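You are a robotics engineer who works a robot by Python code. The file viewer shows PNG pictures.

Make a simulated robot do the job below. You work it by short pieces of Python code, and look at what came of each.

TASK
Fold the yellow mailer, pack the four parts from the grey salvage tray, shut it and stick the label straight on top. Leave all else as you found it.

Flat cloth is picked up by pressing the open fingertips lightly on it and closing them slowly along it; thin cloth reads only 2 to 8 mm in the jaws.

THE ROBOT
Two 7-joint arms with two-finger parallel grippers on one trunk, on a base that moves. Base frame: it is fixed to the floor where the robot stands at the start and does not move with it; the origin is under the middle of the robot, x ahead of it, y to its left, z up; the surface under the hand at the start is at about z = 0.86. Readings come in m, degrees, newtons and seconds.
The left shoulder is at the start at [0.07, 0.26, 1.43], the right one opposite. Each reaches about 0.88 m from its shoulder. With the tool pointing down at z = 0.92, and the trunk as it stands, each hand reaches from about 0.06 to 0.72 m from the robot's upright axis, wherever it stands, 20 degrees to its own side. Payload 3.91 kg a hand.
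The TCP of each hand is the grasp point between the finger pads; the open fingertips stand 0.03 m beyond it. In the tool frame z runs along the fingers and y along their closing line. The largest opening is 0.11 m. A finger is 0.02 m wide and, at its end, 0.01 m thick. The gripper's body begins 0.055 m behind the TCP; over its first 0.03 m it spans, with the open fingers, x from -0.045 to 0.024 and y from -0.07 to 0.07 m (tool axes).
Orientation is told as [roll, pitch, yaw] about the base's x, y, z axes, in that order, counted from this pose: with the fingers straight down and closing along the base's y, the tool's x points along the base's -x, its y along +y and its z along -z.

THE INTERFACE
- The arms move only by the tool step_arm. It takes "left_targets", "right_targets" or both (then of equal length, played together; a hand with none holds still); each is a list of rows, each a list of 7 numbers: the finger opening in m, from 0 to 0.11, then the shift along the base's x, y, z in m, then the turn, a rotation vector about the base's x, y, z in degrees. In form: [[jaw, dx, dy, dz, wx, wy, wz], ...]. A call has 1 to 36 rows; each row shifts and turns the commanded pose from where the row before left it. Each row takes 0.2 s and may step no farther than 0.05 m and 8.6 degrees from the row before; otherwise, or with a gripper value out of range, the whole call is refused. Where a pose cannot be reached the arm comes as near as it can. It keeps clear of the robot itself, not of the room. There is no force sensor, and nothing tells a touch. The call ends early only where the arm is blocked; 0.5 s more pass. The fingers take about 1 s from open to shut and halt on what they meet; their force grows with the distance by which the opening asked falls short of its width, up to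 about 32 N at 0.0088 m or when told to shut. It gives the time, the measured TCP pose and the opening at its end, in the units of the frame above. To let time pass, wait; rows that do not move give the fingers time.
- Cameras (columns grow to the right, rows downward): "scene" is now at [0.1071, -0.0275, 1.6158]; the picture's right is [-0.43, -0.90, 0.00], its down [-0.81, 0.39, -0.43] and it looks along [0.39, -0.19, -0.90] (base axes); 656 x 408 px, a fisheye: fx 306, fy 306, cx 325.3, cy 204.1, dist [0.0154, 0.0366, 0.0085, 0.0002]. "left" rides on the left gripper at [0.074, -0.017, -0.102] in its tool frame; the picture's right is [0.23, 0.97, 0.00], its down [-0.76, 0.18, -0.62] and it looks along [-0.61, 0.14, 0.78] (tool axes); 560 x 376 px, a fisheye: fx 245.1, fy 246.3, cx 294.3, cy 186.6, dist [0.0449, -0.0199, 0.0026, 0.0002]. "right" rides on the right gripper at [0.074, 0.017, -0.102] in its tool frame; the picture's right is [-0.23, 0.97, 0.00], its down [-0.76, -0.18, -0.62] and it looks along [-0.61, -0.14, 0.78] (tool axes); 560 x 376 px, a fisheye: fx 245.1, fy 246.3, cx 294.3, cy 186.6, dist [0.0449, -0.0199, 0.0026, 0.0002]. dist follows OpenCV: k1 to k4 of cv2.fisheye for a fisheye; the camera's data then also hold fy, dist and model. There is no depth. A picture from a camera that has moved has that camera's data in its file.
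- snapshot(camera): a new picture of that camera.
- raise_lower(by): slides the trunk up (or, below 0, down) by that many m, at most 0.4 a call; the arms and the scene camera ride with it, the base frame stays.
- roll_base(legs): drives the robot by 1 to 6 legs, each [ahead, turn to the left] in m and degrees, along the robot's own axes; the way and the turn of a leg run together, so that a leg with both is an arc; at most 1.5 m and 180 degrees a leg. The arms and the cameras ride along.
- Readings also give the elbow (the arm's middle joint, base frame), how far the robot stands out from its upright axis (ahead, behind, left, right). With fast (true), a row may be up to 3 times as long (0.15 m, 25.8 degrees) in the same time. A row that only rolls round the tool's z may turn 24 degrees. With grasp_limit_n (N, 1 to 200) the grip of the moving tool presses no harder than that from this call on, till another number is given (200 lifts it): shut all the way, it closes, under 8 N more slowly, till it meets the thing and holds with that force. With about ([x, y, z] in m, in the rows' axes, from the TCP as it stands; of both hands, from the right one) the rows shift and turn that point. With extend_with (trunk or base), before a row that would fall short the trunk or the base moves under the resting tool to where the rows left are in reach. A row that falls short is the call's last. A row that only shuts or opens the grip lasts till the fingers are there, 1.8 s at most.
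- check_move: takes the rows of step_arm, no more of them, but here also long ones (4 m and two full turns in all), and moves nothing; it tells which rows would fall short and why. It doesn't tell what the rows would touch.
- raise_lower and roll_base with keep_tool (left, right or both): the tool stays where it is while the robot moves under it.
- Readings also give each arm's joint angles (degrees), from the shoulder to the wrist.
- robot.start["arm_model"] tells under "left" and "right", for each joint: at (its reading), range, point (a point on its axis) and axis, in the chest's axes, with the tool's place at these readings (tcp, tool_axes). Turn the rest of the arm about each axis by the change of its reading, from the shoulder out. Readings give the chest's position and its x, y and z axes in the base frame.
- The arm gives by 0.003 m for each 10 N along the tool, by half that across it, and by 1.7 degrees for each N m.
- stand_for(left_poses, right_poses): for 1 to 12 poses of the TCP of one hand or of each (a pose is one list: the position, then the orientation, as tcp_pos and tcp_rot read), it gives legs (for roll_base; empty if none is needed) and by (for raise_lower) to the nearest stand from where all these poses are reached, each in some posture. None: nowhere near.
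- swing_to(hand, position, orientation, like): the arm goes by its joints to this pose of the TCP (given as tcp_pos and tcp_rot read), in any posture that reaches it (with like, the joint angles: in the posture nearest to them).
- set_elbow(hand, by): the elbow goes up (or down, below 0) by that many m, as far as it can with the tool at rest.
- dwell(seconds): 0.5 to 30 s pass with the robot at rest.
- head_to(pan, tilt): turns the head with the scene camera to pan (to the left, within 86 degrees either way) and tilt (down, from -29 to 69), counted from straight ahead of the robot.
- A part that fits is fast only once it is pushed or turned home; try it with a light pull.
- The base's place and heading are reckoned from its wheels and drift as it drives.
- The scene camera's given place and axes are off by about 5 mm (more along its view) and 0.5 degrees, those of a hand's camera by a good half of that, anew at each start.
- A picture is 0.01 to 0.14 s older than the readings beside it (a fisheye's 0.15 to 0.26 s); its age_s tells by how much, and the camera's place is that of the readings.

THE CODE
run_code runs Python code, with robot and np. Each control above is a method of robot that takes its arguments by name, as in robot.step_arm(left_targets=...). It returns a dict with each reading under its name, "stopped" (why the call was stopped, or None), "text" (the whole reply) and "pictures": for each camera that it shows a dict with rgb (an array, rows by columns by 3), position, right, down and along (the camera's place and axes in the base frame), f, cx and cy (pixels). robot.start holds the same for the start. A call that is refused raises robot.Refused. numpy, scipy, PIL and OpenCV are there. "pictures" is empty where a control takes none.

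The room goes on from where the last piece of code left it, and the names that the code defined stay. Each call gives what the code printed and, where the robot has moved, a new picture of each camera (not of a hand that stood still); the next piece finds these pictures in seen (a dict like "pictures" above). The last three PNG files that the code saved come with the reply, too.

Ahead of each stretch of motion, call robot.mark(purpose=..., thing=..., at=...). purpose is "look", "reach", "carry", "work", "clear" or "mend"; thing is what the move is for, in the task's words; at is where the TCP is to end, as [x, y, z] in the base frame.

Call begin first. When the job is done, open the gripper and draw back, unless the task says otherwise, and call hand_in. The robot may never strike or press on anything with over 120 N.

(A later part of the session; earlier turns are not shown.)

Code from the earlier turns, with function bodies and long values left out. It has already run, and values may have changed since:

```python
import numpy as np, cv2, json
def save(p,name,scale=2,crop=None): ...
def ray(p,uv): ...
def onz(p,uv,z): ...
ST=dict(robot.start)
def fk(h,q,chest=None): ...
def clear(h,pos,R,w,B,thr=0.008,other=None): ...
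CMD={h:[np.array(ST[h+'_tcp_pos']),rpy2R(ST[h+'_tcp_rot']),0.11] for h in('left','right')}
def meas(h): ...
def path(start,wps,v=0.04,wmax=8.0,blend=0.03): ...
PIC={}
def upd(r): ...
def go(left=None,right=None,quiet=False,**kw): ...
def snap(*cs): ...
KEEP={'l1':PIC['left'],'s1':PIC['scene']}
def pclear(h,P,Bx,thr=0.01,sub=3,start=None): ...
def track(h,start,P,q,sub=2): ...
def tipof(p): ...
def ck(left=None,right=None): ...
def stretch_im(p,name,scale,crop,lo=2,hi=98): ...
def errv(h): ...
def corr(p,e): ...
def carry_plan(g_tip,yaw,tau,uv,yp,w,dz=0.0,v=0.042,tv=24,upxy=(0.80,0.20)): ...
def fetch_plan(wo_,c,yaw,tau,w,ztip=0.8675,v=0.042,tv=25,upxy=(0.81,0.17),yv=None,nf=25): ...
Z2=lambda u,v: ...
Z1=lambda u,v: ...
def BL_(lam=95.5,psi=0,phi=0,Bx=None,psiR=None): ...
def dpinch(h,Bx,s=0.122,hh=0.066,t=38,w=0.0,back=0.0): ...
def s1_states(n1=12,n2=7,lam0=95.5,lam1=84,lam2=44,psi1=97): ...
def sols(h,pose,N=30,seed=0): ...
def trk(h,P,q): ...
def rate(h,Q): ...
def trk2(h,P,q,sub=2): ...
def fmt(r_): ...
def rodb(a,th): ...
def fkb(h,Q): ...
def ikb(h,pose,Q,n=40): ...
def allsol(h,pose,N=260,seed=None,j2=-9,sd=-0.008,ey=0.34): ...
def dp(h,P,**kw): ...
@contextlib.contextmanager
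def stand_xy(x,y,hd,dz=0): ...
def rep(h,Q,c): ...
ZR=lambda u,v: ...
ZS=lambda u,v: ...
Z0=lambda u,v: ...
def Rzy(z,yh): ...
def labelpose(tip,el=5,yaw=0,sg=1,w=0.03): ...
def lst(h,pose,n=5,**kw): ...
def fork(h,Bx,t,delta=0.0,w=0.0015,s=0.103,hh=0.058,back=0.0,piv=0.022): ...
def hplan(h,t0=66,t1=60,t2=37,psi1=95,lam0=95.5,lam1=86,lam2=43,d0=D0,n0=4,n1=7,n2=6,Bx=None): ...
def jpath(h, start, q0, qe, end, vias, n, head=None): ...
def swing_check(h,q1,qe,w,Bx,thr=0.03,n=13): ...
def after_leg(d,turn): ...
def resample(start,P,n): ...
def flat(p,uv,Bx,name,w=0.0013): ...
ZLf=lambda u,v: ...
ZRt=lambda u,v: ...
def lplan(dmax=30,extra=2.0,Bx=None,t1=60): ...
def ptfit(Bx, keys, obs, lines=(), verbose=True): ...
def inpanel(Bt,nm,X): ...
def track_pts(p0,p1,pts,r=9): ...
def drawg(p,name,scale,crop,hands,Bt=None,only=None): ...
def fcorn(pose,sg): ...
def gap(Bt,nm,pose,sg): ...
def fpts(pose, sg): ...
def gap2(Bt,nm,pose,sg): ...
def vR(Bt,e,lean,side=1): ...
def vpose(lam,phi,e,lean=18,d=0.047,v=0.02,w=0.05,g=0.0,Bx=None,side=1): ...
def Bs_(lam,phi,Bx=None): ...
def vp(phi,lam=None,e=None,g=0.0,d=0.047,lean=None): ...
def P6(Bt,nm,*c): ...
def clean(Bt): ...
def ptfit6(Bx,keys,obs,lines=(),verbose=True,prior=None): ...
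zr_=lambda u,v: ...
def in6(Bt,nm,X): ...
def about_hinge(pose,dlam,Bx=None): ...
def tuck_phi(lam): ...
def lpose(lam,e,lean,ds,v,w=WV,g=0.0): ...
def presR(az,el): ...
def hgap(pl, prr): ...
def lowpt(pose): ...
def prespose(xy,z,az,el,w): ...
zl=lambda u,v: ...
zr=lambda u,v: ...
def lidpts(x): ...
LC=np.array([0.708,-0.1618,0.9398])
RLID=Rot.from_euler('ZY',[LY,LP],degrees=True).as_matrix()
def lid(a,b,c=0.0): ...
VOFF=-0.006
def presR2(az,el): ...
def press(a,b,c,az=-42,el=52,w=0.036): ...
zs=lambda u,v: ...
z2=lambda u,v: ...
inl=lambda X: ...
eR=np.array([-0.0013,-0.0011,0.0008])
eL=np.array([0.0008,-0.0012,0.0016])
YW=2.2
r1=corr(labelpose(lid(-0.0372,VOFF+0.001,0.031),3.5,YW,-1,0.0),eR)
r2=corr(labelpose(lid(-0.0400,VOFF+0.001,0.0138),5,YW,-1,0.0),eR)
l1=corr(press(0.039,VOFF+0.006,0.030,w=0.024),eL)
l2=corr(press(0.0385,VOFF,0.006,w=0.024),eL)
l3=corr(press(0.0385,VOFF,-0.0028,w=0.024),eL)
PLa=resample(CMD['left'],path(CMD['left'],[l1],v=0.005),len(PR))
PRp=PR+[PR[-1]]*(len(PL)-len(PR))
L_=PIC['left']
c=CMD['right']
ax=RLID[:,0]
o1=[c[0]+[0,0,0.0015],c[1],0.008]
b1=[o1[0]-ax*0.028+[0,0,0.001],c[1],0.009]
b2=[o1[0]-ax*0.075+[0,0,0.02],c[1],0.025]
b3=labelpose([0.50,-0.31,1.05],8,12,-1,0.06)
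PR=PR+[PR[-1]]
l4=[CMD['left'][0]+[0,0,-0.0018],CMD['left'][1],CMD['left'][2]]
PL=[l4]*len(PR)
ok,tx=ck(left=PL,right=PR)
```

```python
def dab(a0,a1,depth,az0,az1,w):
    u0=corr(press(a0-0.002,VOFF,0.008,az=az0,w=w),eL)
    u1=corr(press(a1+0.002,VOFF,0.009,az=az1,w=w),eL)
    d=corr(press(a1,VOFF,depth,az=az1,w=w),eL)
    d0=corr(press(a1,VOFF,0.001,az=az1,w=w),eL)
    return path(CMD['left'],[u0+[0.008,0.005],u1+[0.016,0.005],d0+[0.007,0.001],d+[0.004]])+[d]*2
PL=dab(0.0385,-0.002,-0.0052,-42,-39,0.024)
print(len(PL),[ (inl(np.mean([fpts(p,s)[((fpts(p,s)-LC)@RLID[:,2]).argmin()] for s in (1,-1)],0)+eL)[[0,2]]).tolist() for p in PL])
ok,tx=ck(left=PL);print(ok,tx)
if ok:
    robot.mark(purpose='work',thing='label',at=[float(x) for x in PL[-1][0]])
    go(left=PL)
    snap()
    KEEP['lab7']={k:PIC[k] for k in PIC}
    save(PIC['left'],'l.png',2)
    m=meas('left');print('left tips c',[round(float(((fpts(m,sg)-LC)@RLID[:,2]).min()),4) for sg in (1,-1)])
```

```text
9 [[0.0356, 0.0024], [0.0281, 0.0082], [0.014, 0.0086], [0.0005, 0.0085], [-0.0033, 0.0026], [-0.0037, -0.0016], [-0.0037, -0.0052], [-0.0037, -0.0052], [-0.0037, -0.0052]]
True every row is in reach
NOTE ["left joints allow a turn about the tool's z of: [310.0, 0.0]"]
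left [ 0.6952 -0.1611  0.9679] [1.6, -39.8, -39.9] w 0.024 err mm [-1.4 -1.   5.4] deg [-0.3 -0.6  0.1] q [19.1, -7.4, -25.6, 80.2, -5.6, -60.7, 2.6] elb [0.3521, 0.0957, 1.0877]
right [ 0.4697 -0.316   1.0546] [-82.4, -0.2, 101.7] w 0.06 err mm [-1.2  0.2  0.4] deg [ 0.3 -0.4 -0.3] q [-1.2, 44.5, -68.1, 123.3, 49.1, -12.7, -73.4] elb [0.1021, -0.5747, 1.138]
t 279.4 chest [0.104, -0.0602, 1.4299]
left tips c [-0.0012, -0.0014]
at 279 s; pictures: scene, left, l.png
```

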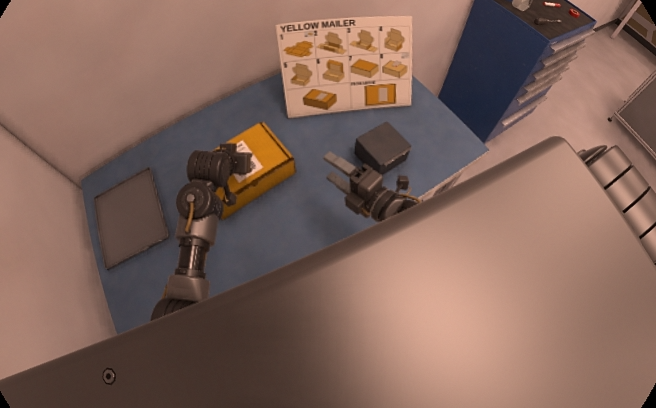

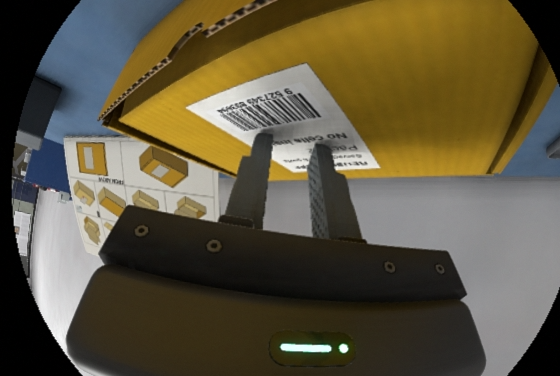

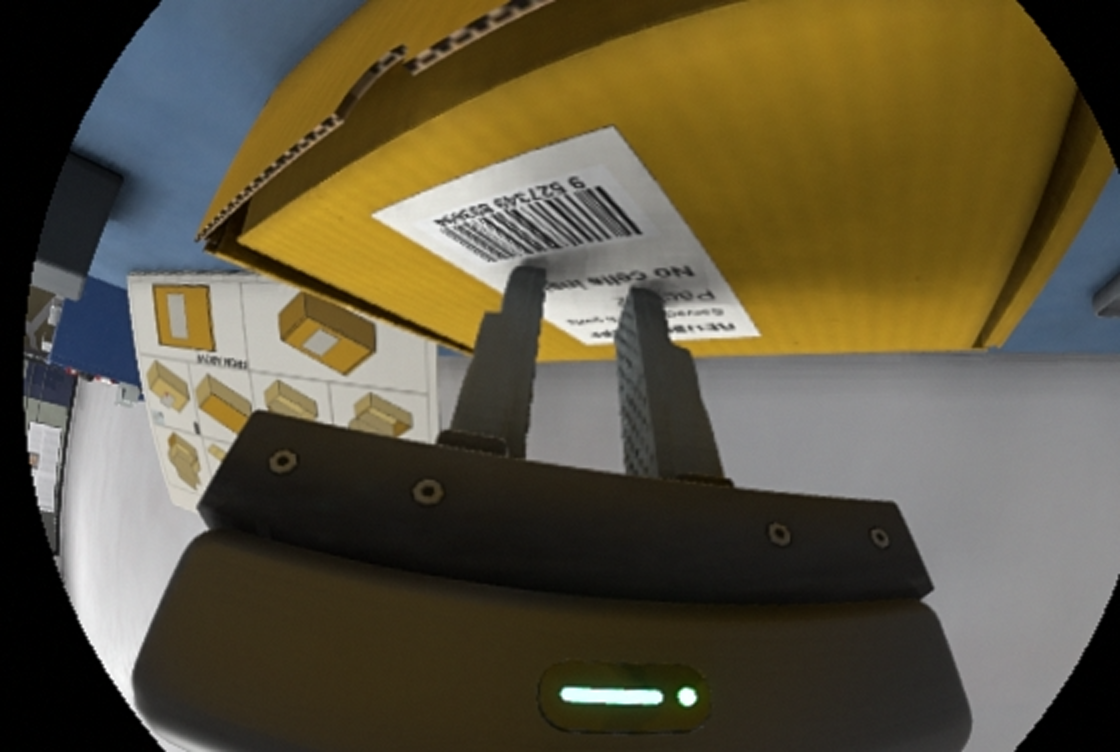

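```python
PL=dab(-0.002,-0.039,-0.0048,-39,-36,0.024)
PL=[CMD['left']]+PL+[PL[-1]]
ok,tx=ck(left=PL);print(ok,tx,len(PL))
print([c for c in clear('left',*PL[-1],Bs_(-1,84),0.012) if c[0][:3]!='tip'],hgap(PL[-1],CMD['right']))
if ok:
    robot.mark(purpose='work',thing='label',at=[float(x) for x in PL[-1][0]])
    go(left=PL)
    snap()
    KEEP['lab8']={k:PIC[k] for k in PIC}
    save(PIC['left'],'l.png',2)
    save(PIC['right'],'r.png',5,(300,15,440,215))
    m=meas('left');print('left tips c',[round(float(((fpts(m,sg)-LC)@RLID[:,2]).min()),4) for sg in (1,-1)])
```

```text
True every row is in reach 10
[] (0.141, 'body2', 'tip-')
NOTE ["left joints allow a turn about the tool's z of: [320.0, -10.0]"]
left [ 0.659  -0.1617  0.9662] [1.4, -39.7, -37.0] w 0.0238 err mm [-0.3  0.6  4.1] deg [-0.2 -0.4 -0.1] q [15.6, -4.9, -33.8, 86.7, 3.5, -63.1, 4.4] elb [0.3329, 0.118, 1.0774]
right [ 0.4697 -0.3159  1.0546] [-82.4, -0.2, 101.7] w 0.06 err mm [-1.2  0.3  0.4] deg [ 0.3 -0.4 -0.3] q [-1.2, 44.5, -68.1, 123.3, 49.1, -12.7, -73.4] elb [0.1021, -0.5747, 1.138]
t 281.5 chest [0.104, -0.06, 1.4299]
left tips c [-0.0021, -0.0022]
at 282 s; pictures: scene, left, l.png, r.png
```

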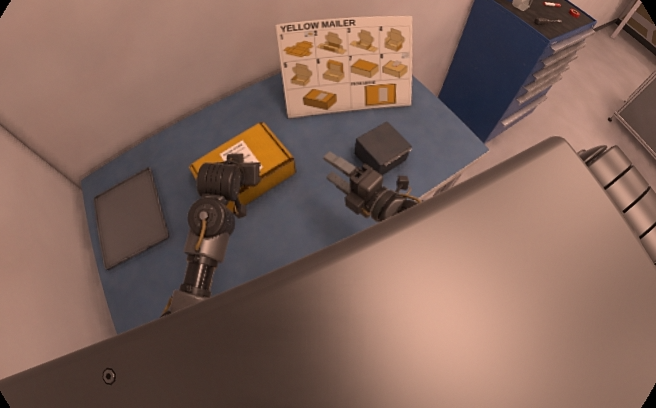

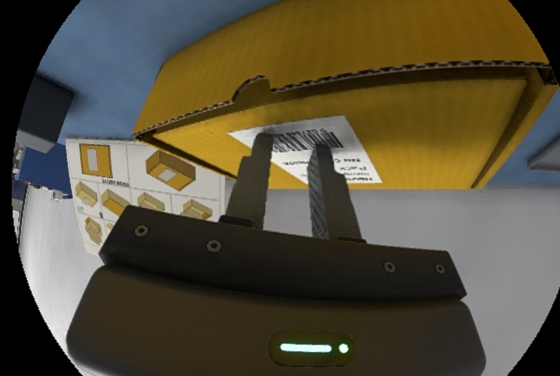

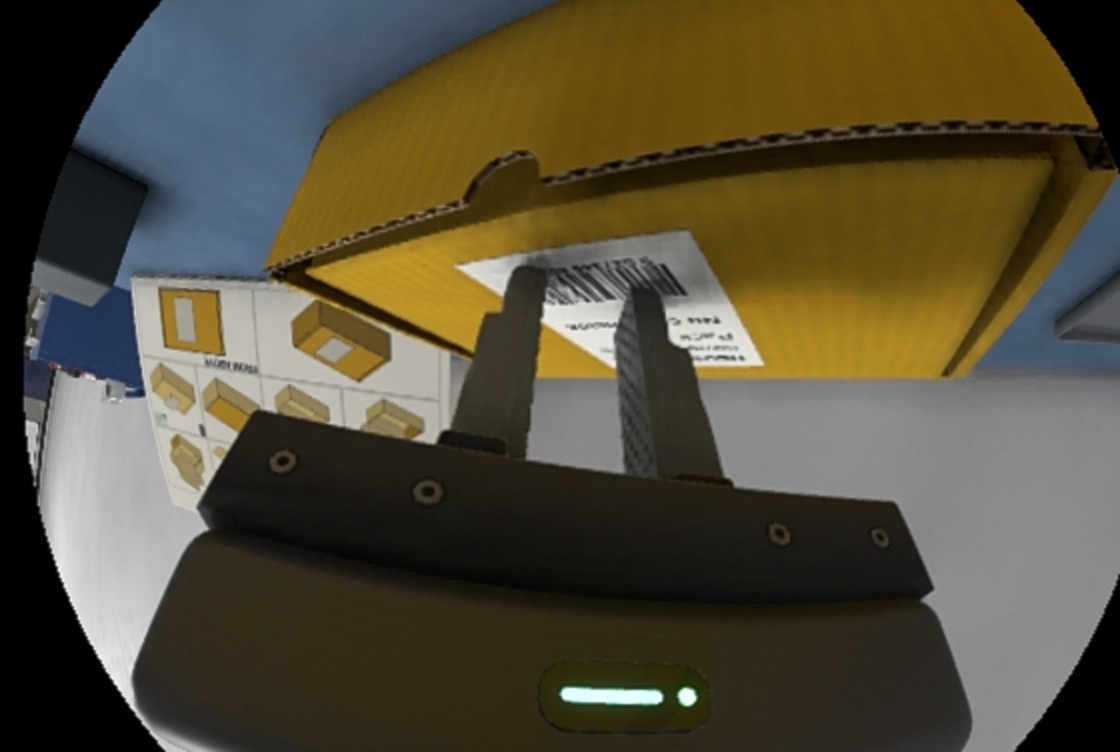

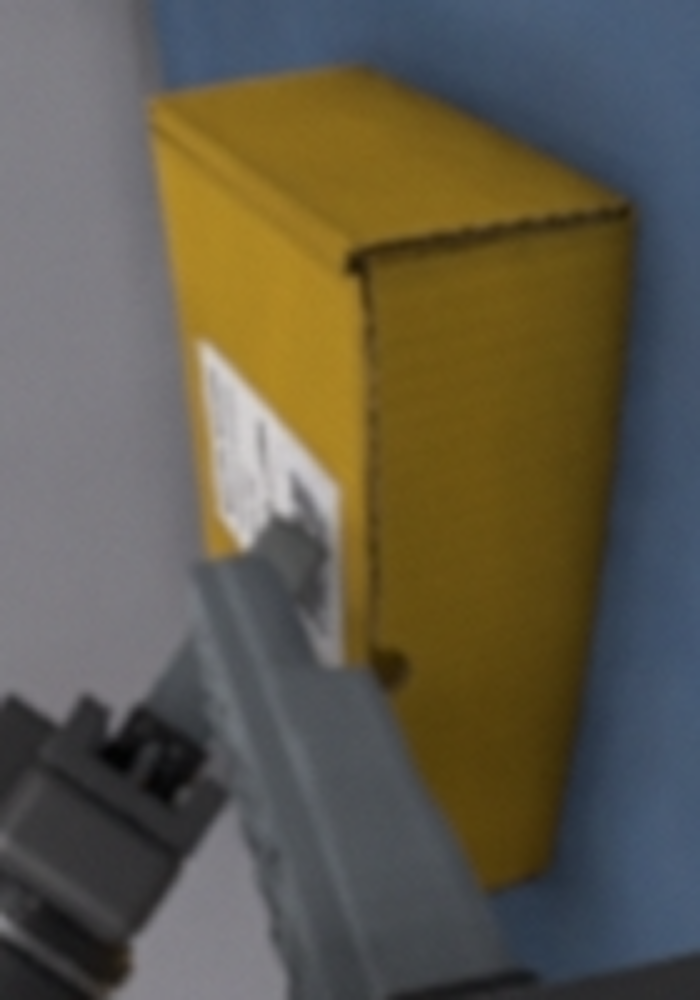

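```python
K=KEEP['lab8']
stretch_im(K['left'],'l.png',8,(120,40,280,170),1,99)
stretch_im(KEEP['lab3']['left'],'l2.png',12,(245,0,315,50),1,99.5)
stretch_im(K['right'],'r.png',12,(355,40,435,85),1,99.5)
for xyz in ([0.62,-0.01,1.06],[0.66,-0.01,1.07],[0.68,0.0,1.08],[0.64,-0.04,1.07],[0.70,0.02,1.08]):
    p=[np.array(xyz),presR(-36,48),0.07]
    Q=allsol('left',p,j2=-23,ey=9);E=np.array([fk('left',q)[2][3] for q in Q])
    P=path(CMD['left'],[p]);q=track('left',CMD['left'],P,ST['left_joint angles'])[-1]
    print(xyz,'max elbow y',E[:,1].max().round(2),'sim',q.round(0),fk('left',q)[2][3].round(2))
```

```text
[0.62, -0.01, 1.06] max elbow y 0.35 sim [ 10. -22.  24. 116. -83. -81.  31.] [0.28 0.04 1.09]
[0.66, -0.01, 1.07] max elbow y 0.35 sim [ 17. -22.  27. 110. -83. -84.  29.] [0.33 0.04 1.1 ]
[0.68, 0.0, 1.08] max elbow y 0.36 sim [ 21. -22.  30. 107. -83. -85.  27.] [0.35 0.04 1.11]
[0.64, -0.04, 1.07] max elbow y 0.32 sim [  6. -22.   6. 116. -24. -85. -14.] [0.26 0.04 1.08]
[0.7, 0.02, 1.08] max elbow y 0.37 sim [ 25. -22.  37. 103. -83. -86.  21.] [0.37 0.04 1.12]
at 282 s; pictures: l.png, l2.png, r.png
```

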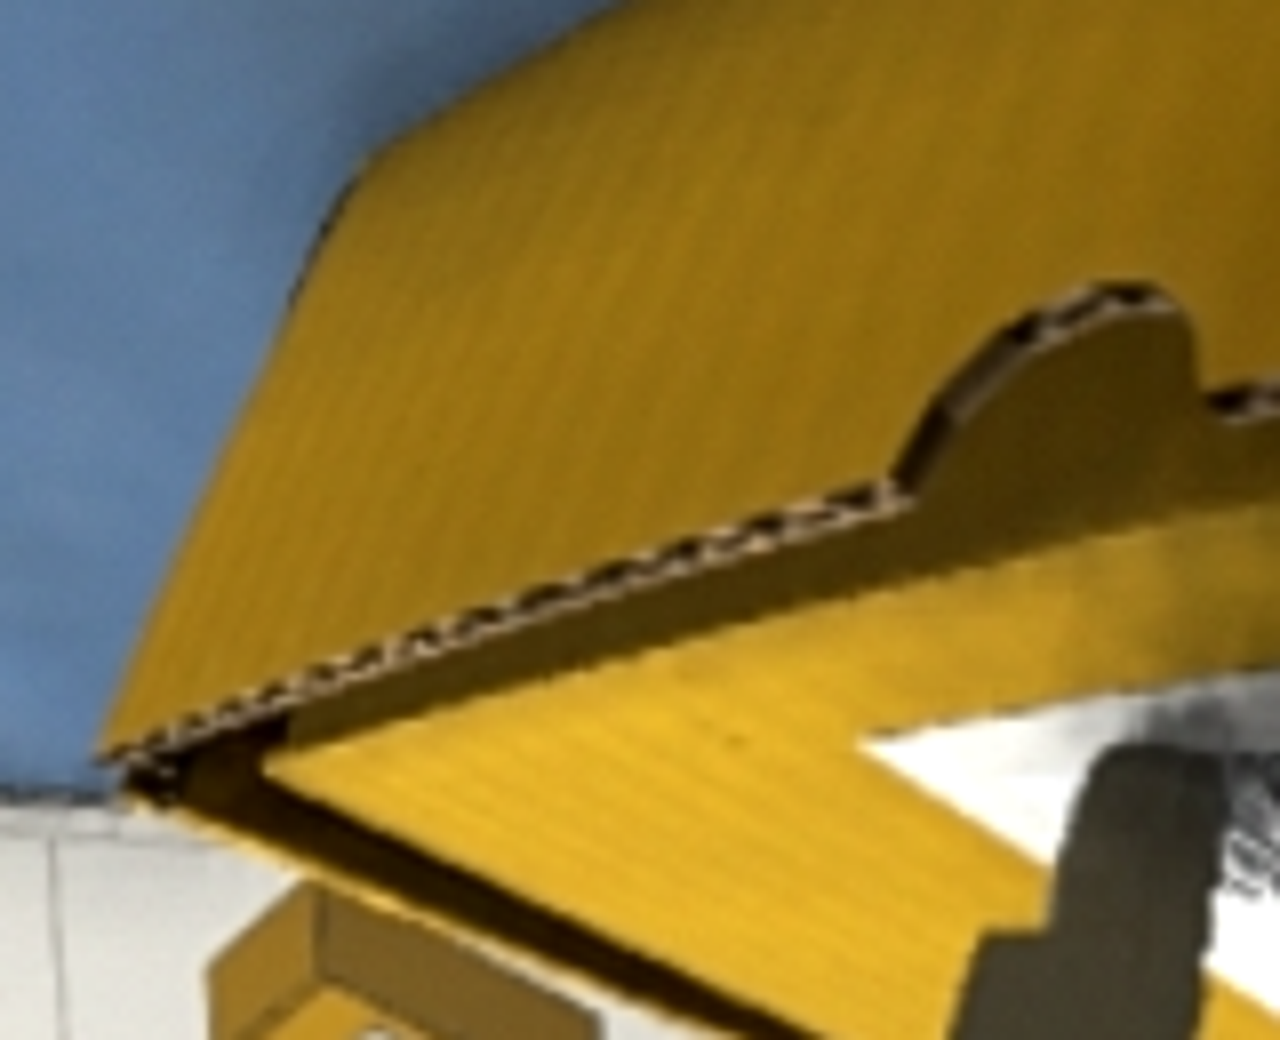

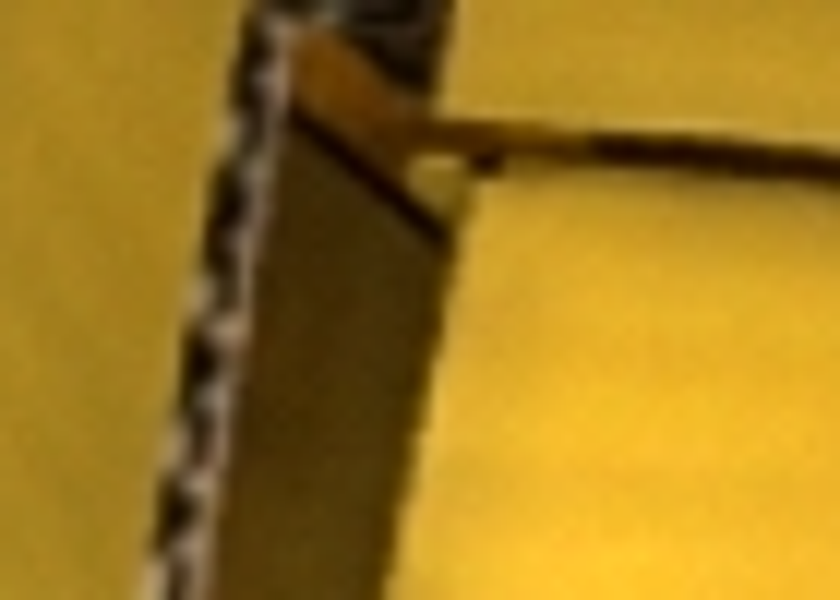

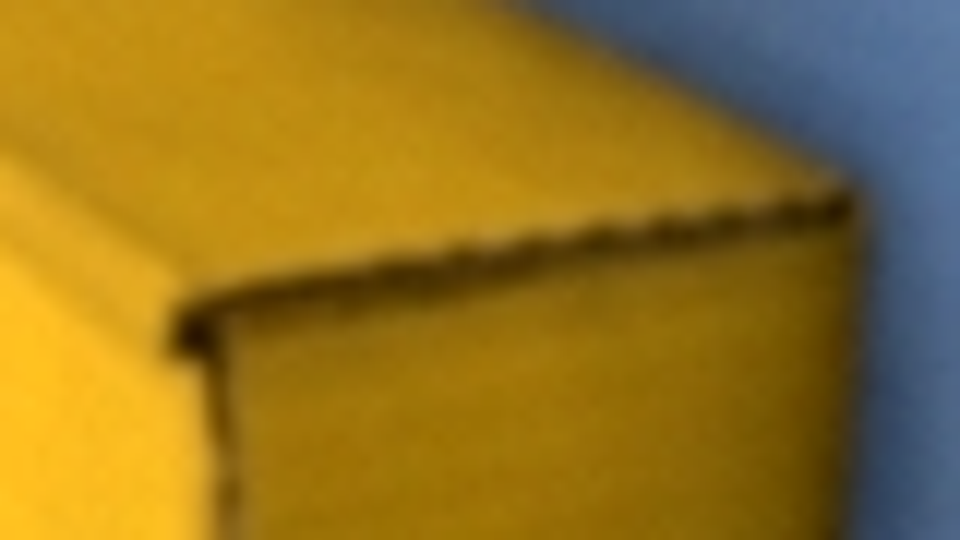

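```python
c=CMD['left']
u=[c[0]+[0,0,0.03],c[1],0.026]
fin=[np.array([0.595,-0.05,1.065]),presR(-30,46),0.07]
Q=allsol('left',fin,j2=-23,ey=9);E=np.array([fk('left',q)[2][3] for q in Q]);print('max elbow y',E[:,1].max().round(3))
PL=path(c,[u+[0.014,0.02],fin+[0.026]]);PL=PL+[PL[-1]]*2
ok,tx=ck(left=PL);print(ok,tx,len(PL),min(hgap(p,CMD['right']) for p in PL),[x for x in pclear('left',PL[1:],Bs_(-1,84),0.01)][:3])
if ok and E[:,1].max()<0.335:
    robot.mark(purpose='clear',thing='yellow mailer',at=[float(x) for x in fin[0]])
    go(left=PL)
    snap()
    KEEP['end']={k:PIC[k] for k in PIC}
    save(PIC['scene'],'s.png',6,(170,100,350,250))
    save(PIC['left'],'l.png',2)
    save(PIC['right'],'r.png',5,(300,15,440,215))
```

```text
max elbow y 0.285
True every row is in reach 10 (0.14, 'body2', 'tip-') []
NOTE ["left joints allow a turn about the tool's z of: [260.0, -240.0]"]
left [ 0.5949 -0.0512  1.066 ] [0.2, -44.2, -30.4] w 0.0703 err mm [-0.1 -1.2  1. ] deg [ 0.  -0.2 -0.3] q [4.9, 6.0, -31.1, 122.8, 7.3, -80.5, 4.7] elb [0.2791, 0.1974, 1.0522]
right [ 0.4701 -0.3187  1.0544] [-82.3, -0.3, 101.8] w 0.06 err mm [-0.8 -2.5  0.2] deg [ 0.4 -0.2 -0.2] q [-1.1, 44.6, -68.1, 123.3, 49.1, -12.8, -73.4] elb [0.1021, -0.5747, 1.138]
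t 283.8 chest [0.1074, -0.0623, 1.4312]
at 284 s; pictures: scene, left, s.png, l.png, r.png
```

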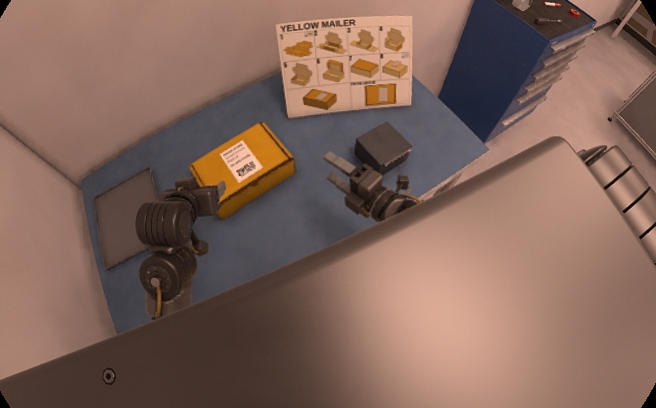

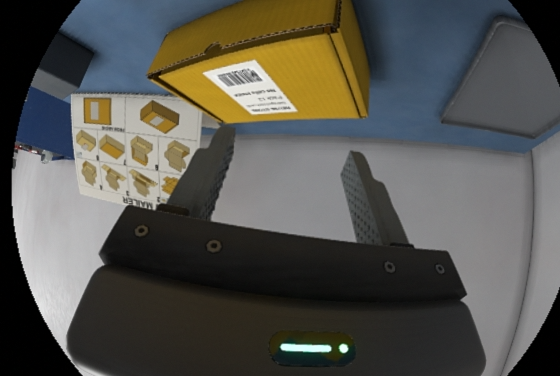

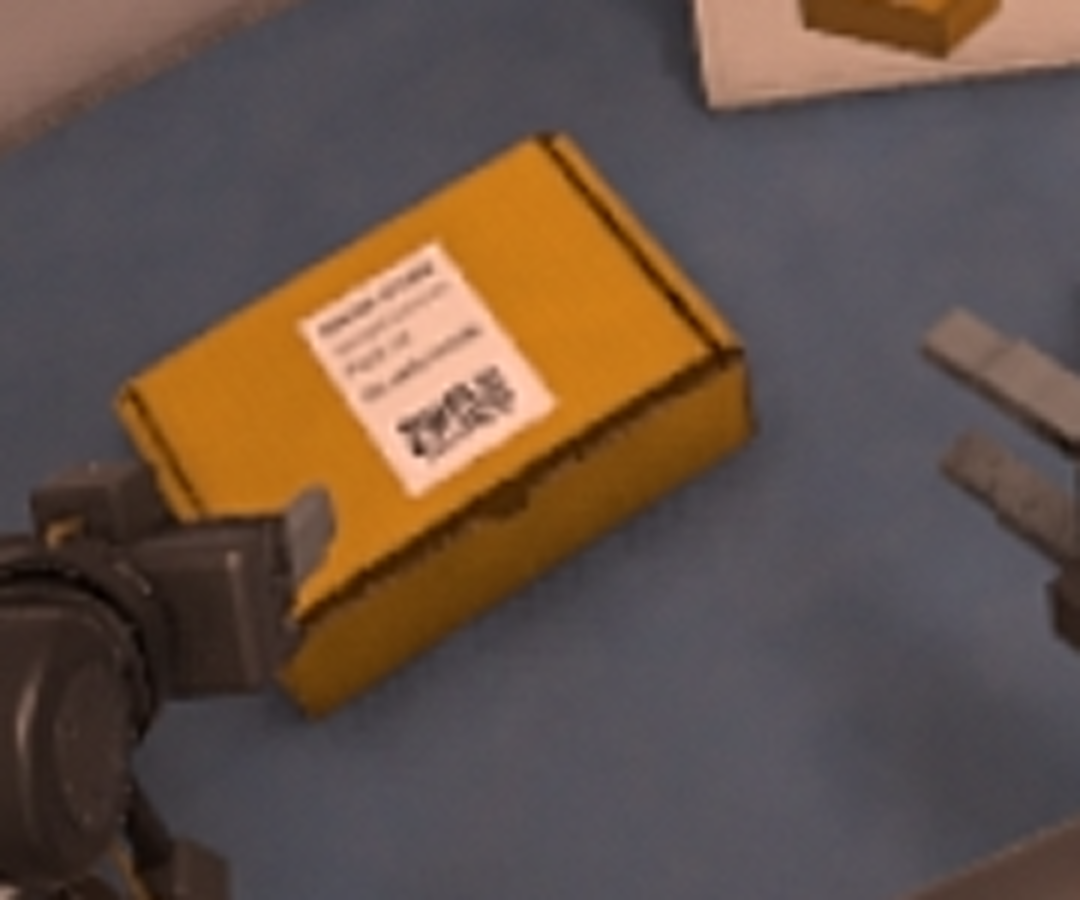

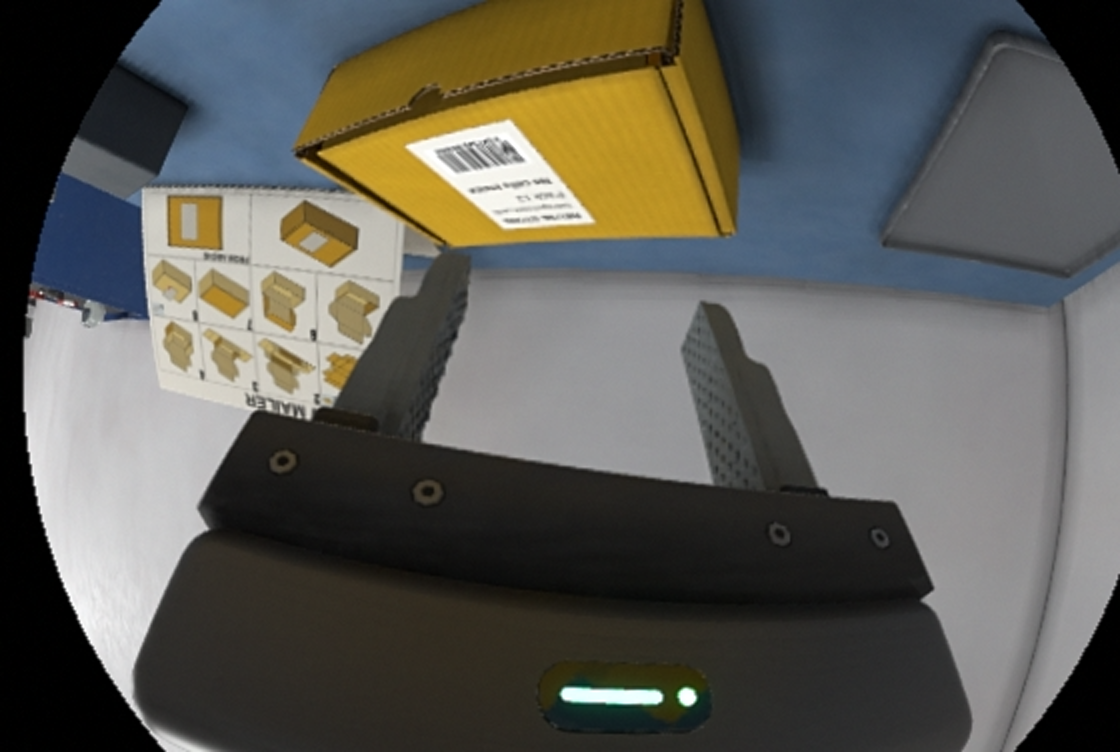

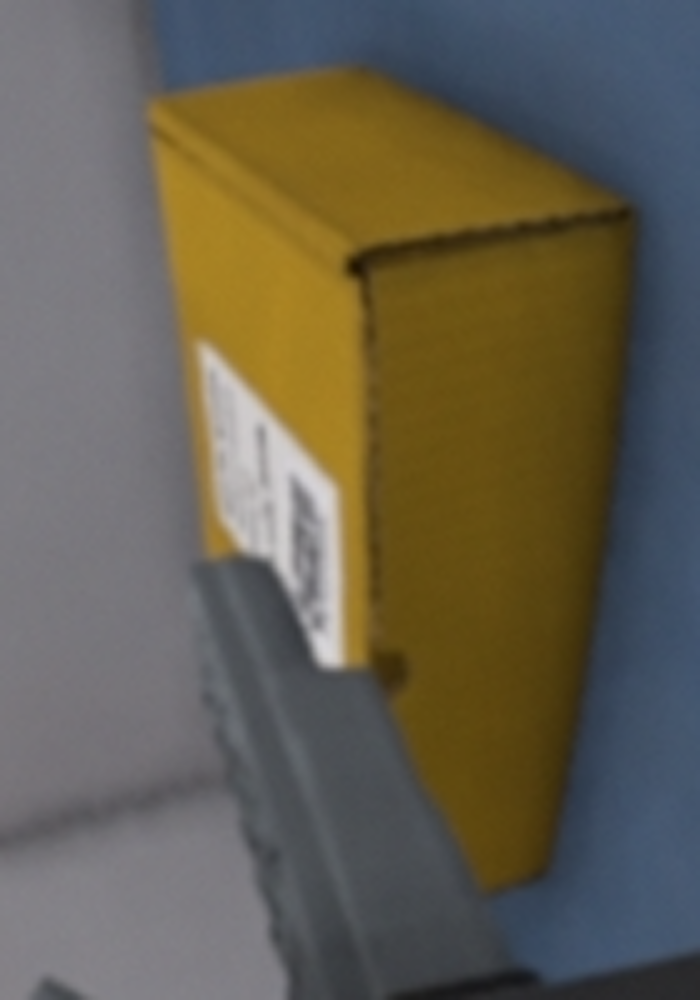

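```python
r=robot.dwell(seconds=3);upd(r);snap()
E0=KEEP['end']
for k in ('scene','left','right'):
    d=np.abs(PIC[k]['rgb'].astype(float)-E0[k]['rgb'].astype(float)).mean(2)
    import cv2
    print(k,'max smoothed change',cv2.GaussianBlur(d,(0,0),1.5).max().round(1))
L_=E0['left'];S=E0['scene']
def onlid(p,uv):
    d=np.ravel(ray(p,uv));n=RLID[:,2];return inl(p['position']+d*((LC-p['position'])@n)/(d@n))[:2]
C={k:onlid(L_,z2(*v)) for k,v in dict(nR=(405,146),nL=(511,119),fL=(596,223),fR=(503,229),FL=(660,68),FR=(318,154),RL=(720,236)).items()};print(C)
an=lambda a,b:round(float(np.degrees(np.arctan2(b[1]-a[1],b[0]-a[0]))),1)
print('left cam: label sides',an(C['nL'],C['fL']),an(C['nR'],C['fR']),'lid side',an(C['FL'],C['RL']),'| label ends',an(C['nR'],C['nL']),an(C['fR'],C['fL']),'lid front',an(C['FR'],C['FL']))
C={k:onlid(S,zs(*v)) for k,v in dict(nR=(556,405),nL=(416,499),fL=(297,322),fR=(436,240),RR=(538,137),FR=(716,350)).items()};print(C)
print('scene: label sides',an(C['nL'],C['fL']),an(C['nR'],C['fR']),'lid side',an(C['FR'],C['RR']))
stretch_im(PIC['left'],'l.png',5,(140,0,380,135),1,99.8)
save(PIC['scene'],'s.png',2)
```

```text
scene max smoothed change 13.3
left max smoothed change 42.6
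right max smoothed change 17.3
{'nR': array([-0.0579, -0.043 ]), 'nL': array([-0.0588,  0.0328]), 'fL': array([0.0558, 0.0313]), 'fR': array([ 0.0552, -0.0454]), 'FL': array([-0.0752,  0.1145]), 'FR': array([-0.0754, -0.1098]), 'RL': array([0.0788, 0.1126])}
left cam: label sides -0.7 -1.2 lid side -0.7 | label ends 90.7 89.6 lid front 89.9
{'nR': array([-0.0585, -0.0436]), 'nL': array([-0.0607,  0.0309]), 'fL': array([0.0573, 0.0309]), 'fR': array([ 0.0558, -0.0451]), 'RR': array([ 0.0789, -0.1157]), 'FR': array([-0.0782, -0.1162])}
scene: label sides 0.0 -0.8 lid side 0.2
at 287 s; pictures: scene, l.png, s.png
```

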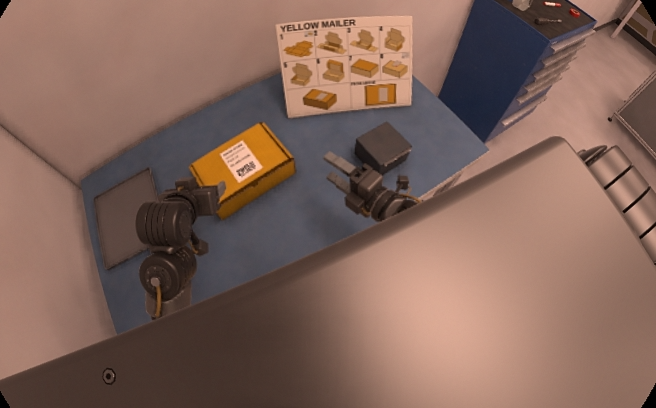

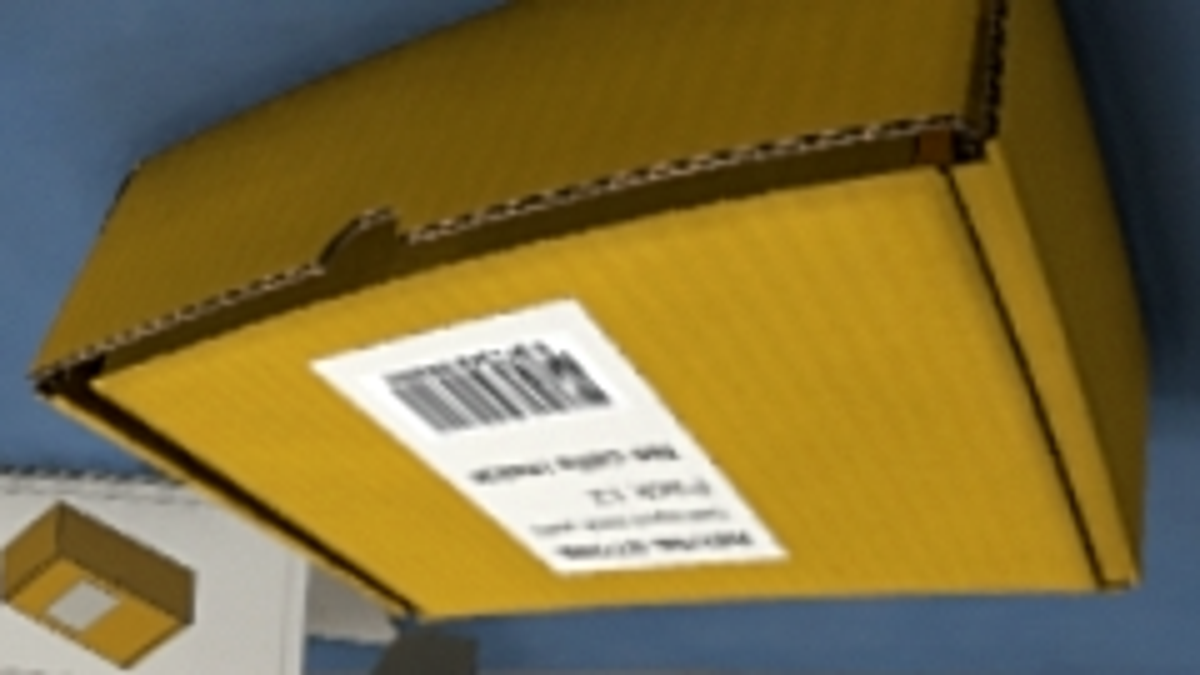

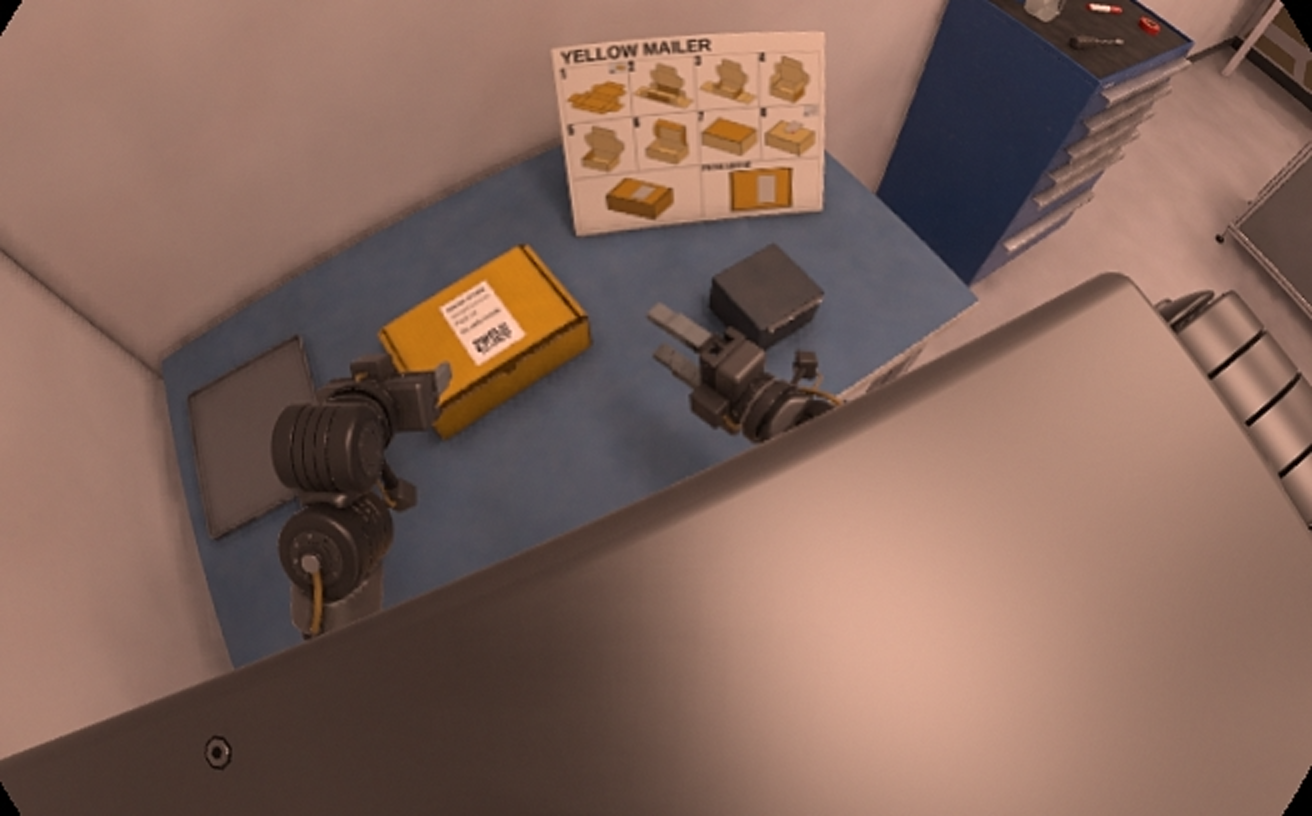

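Request:
hand_in()

```text
Handed in.
```

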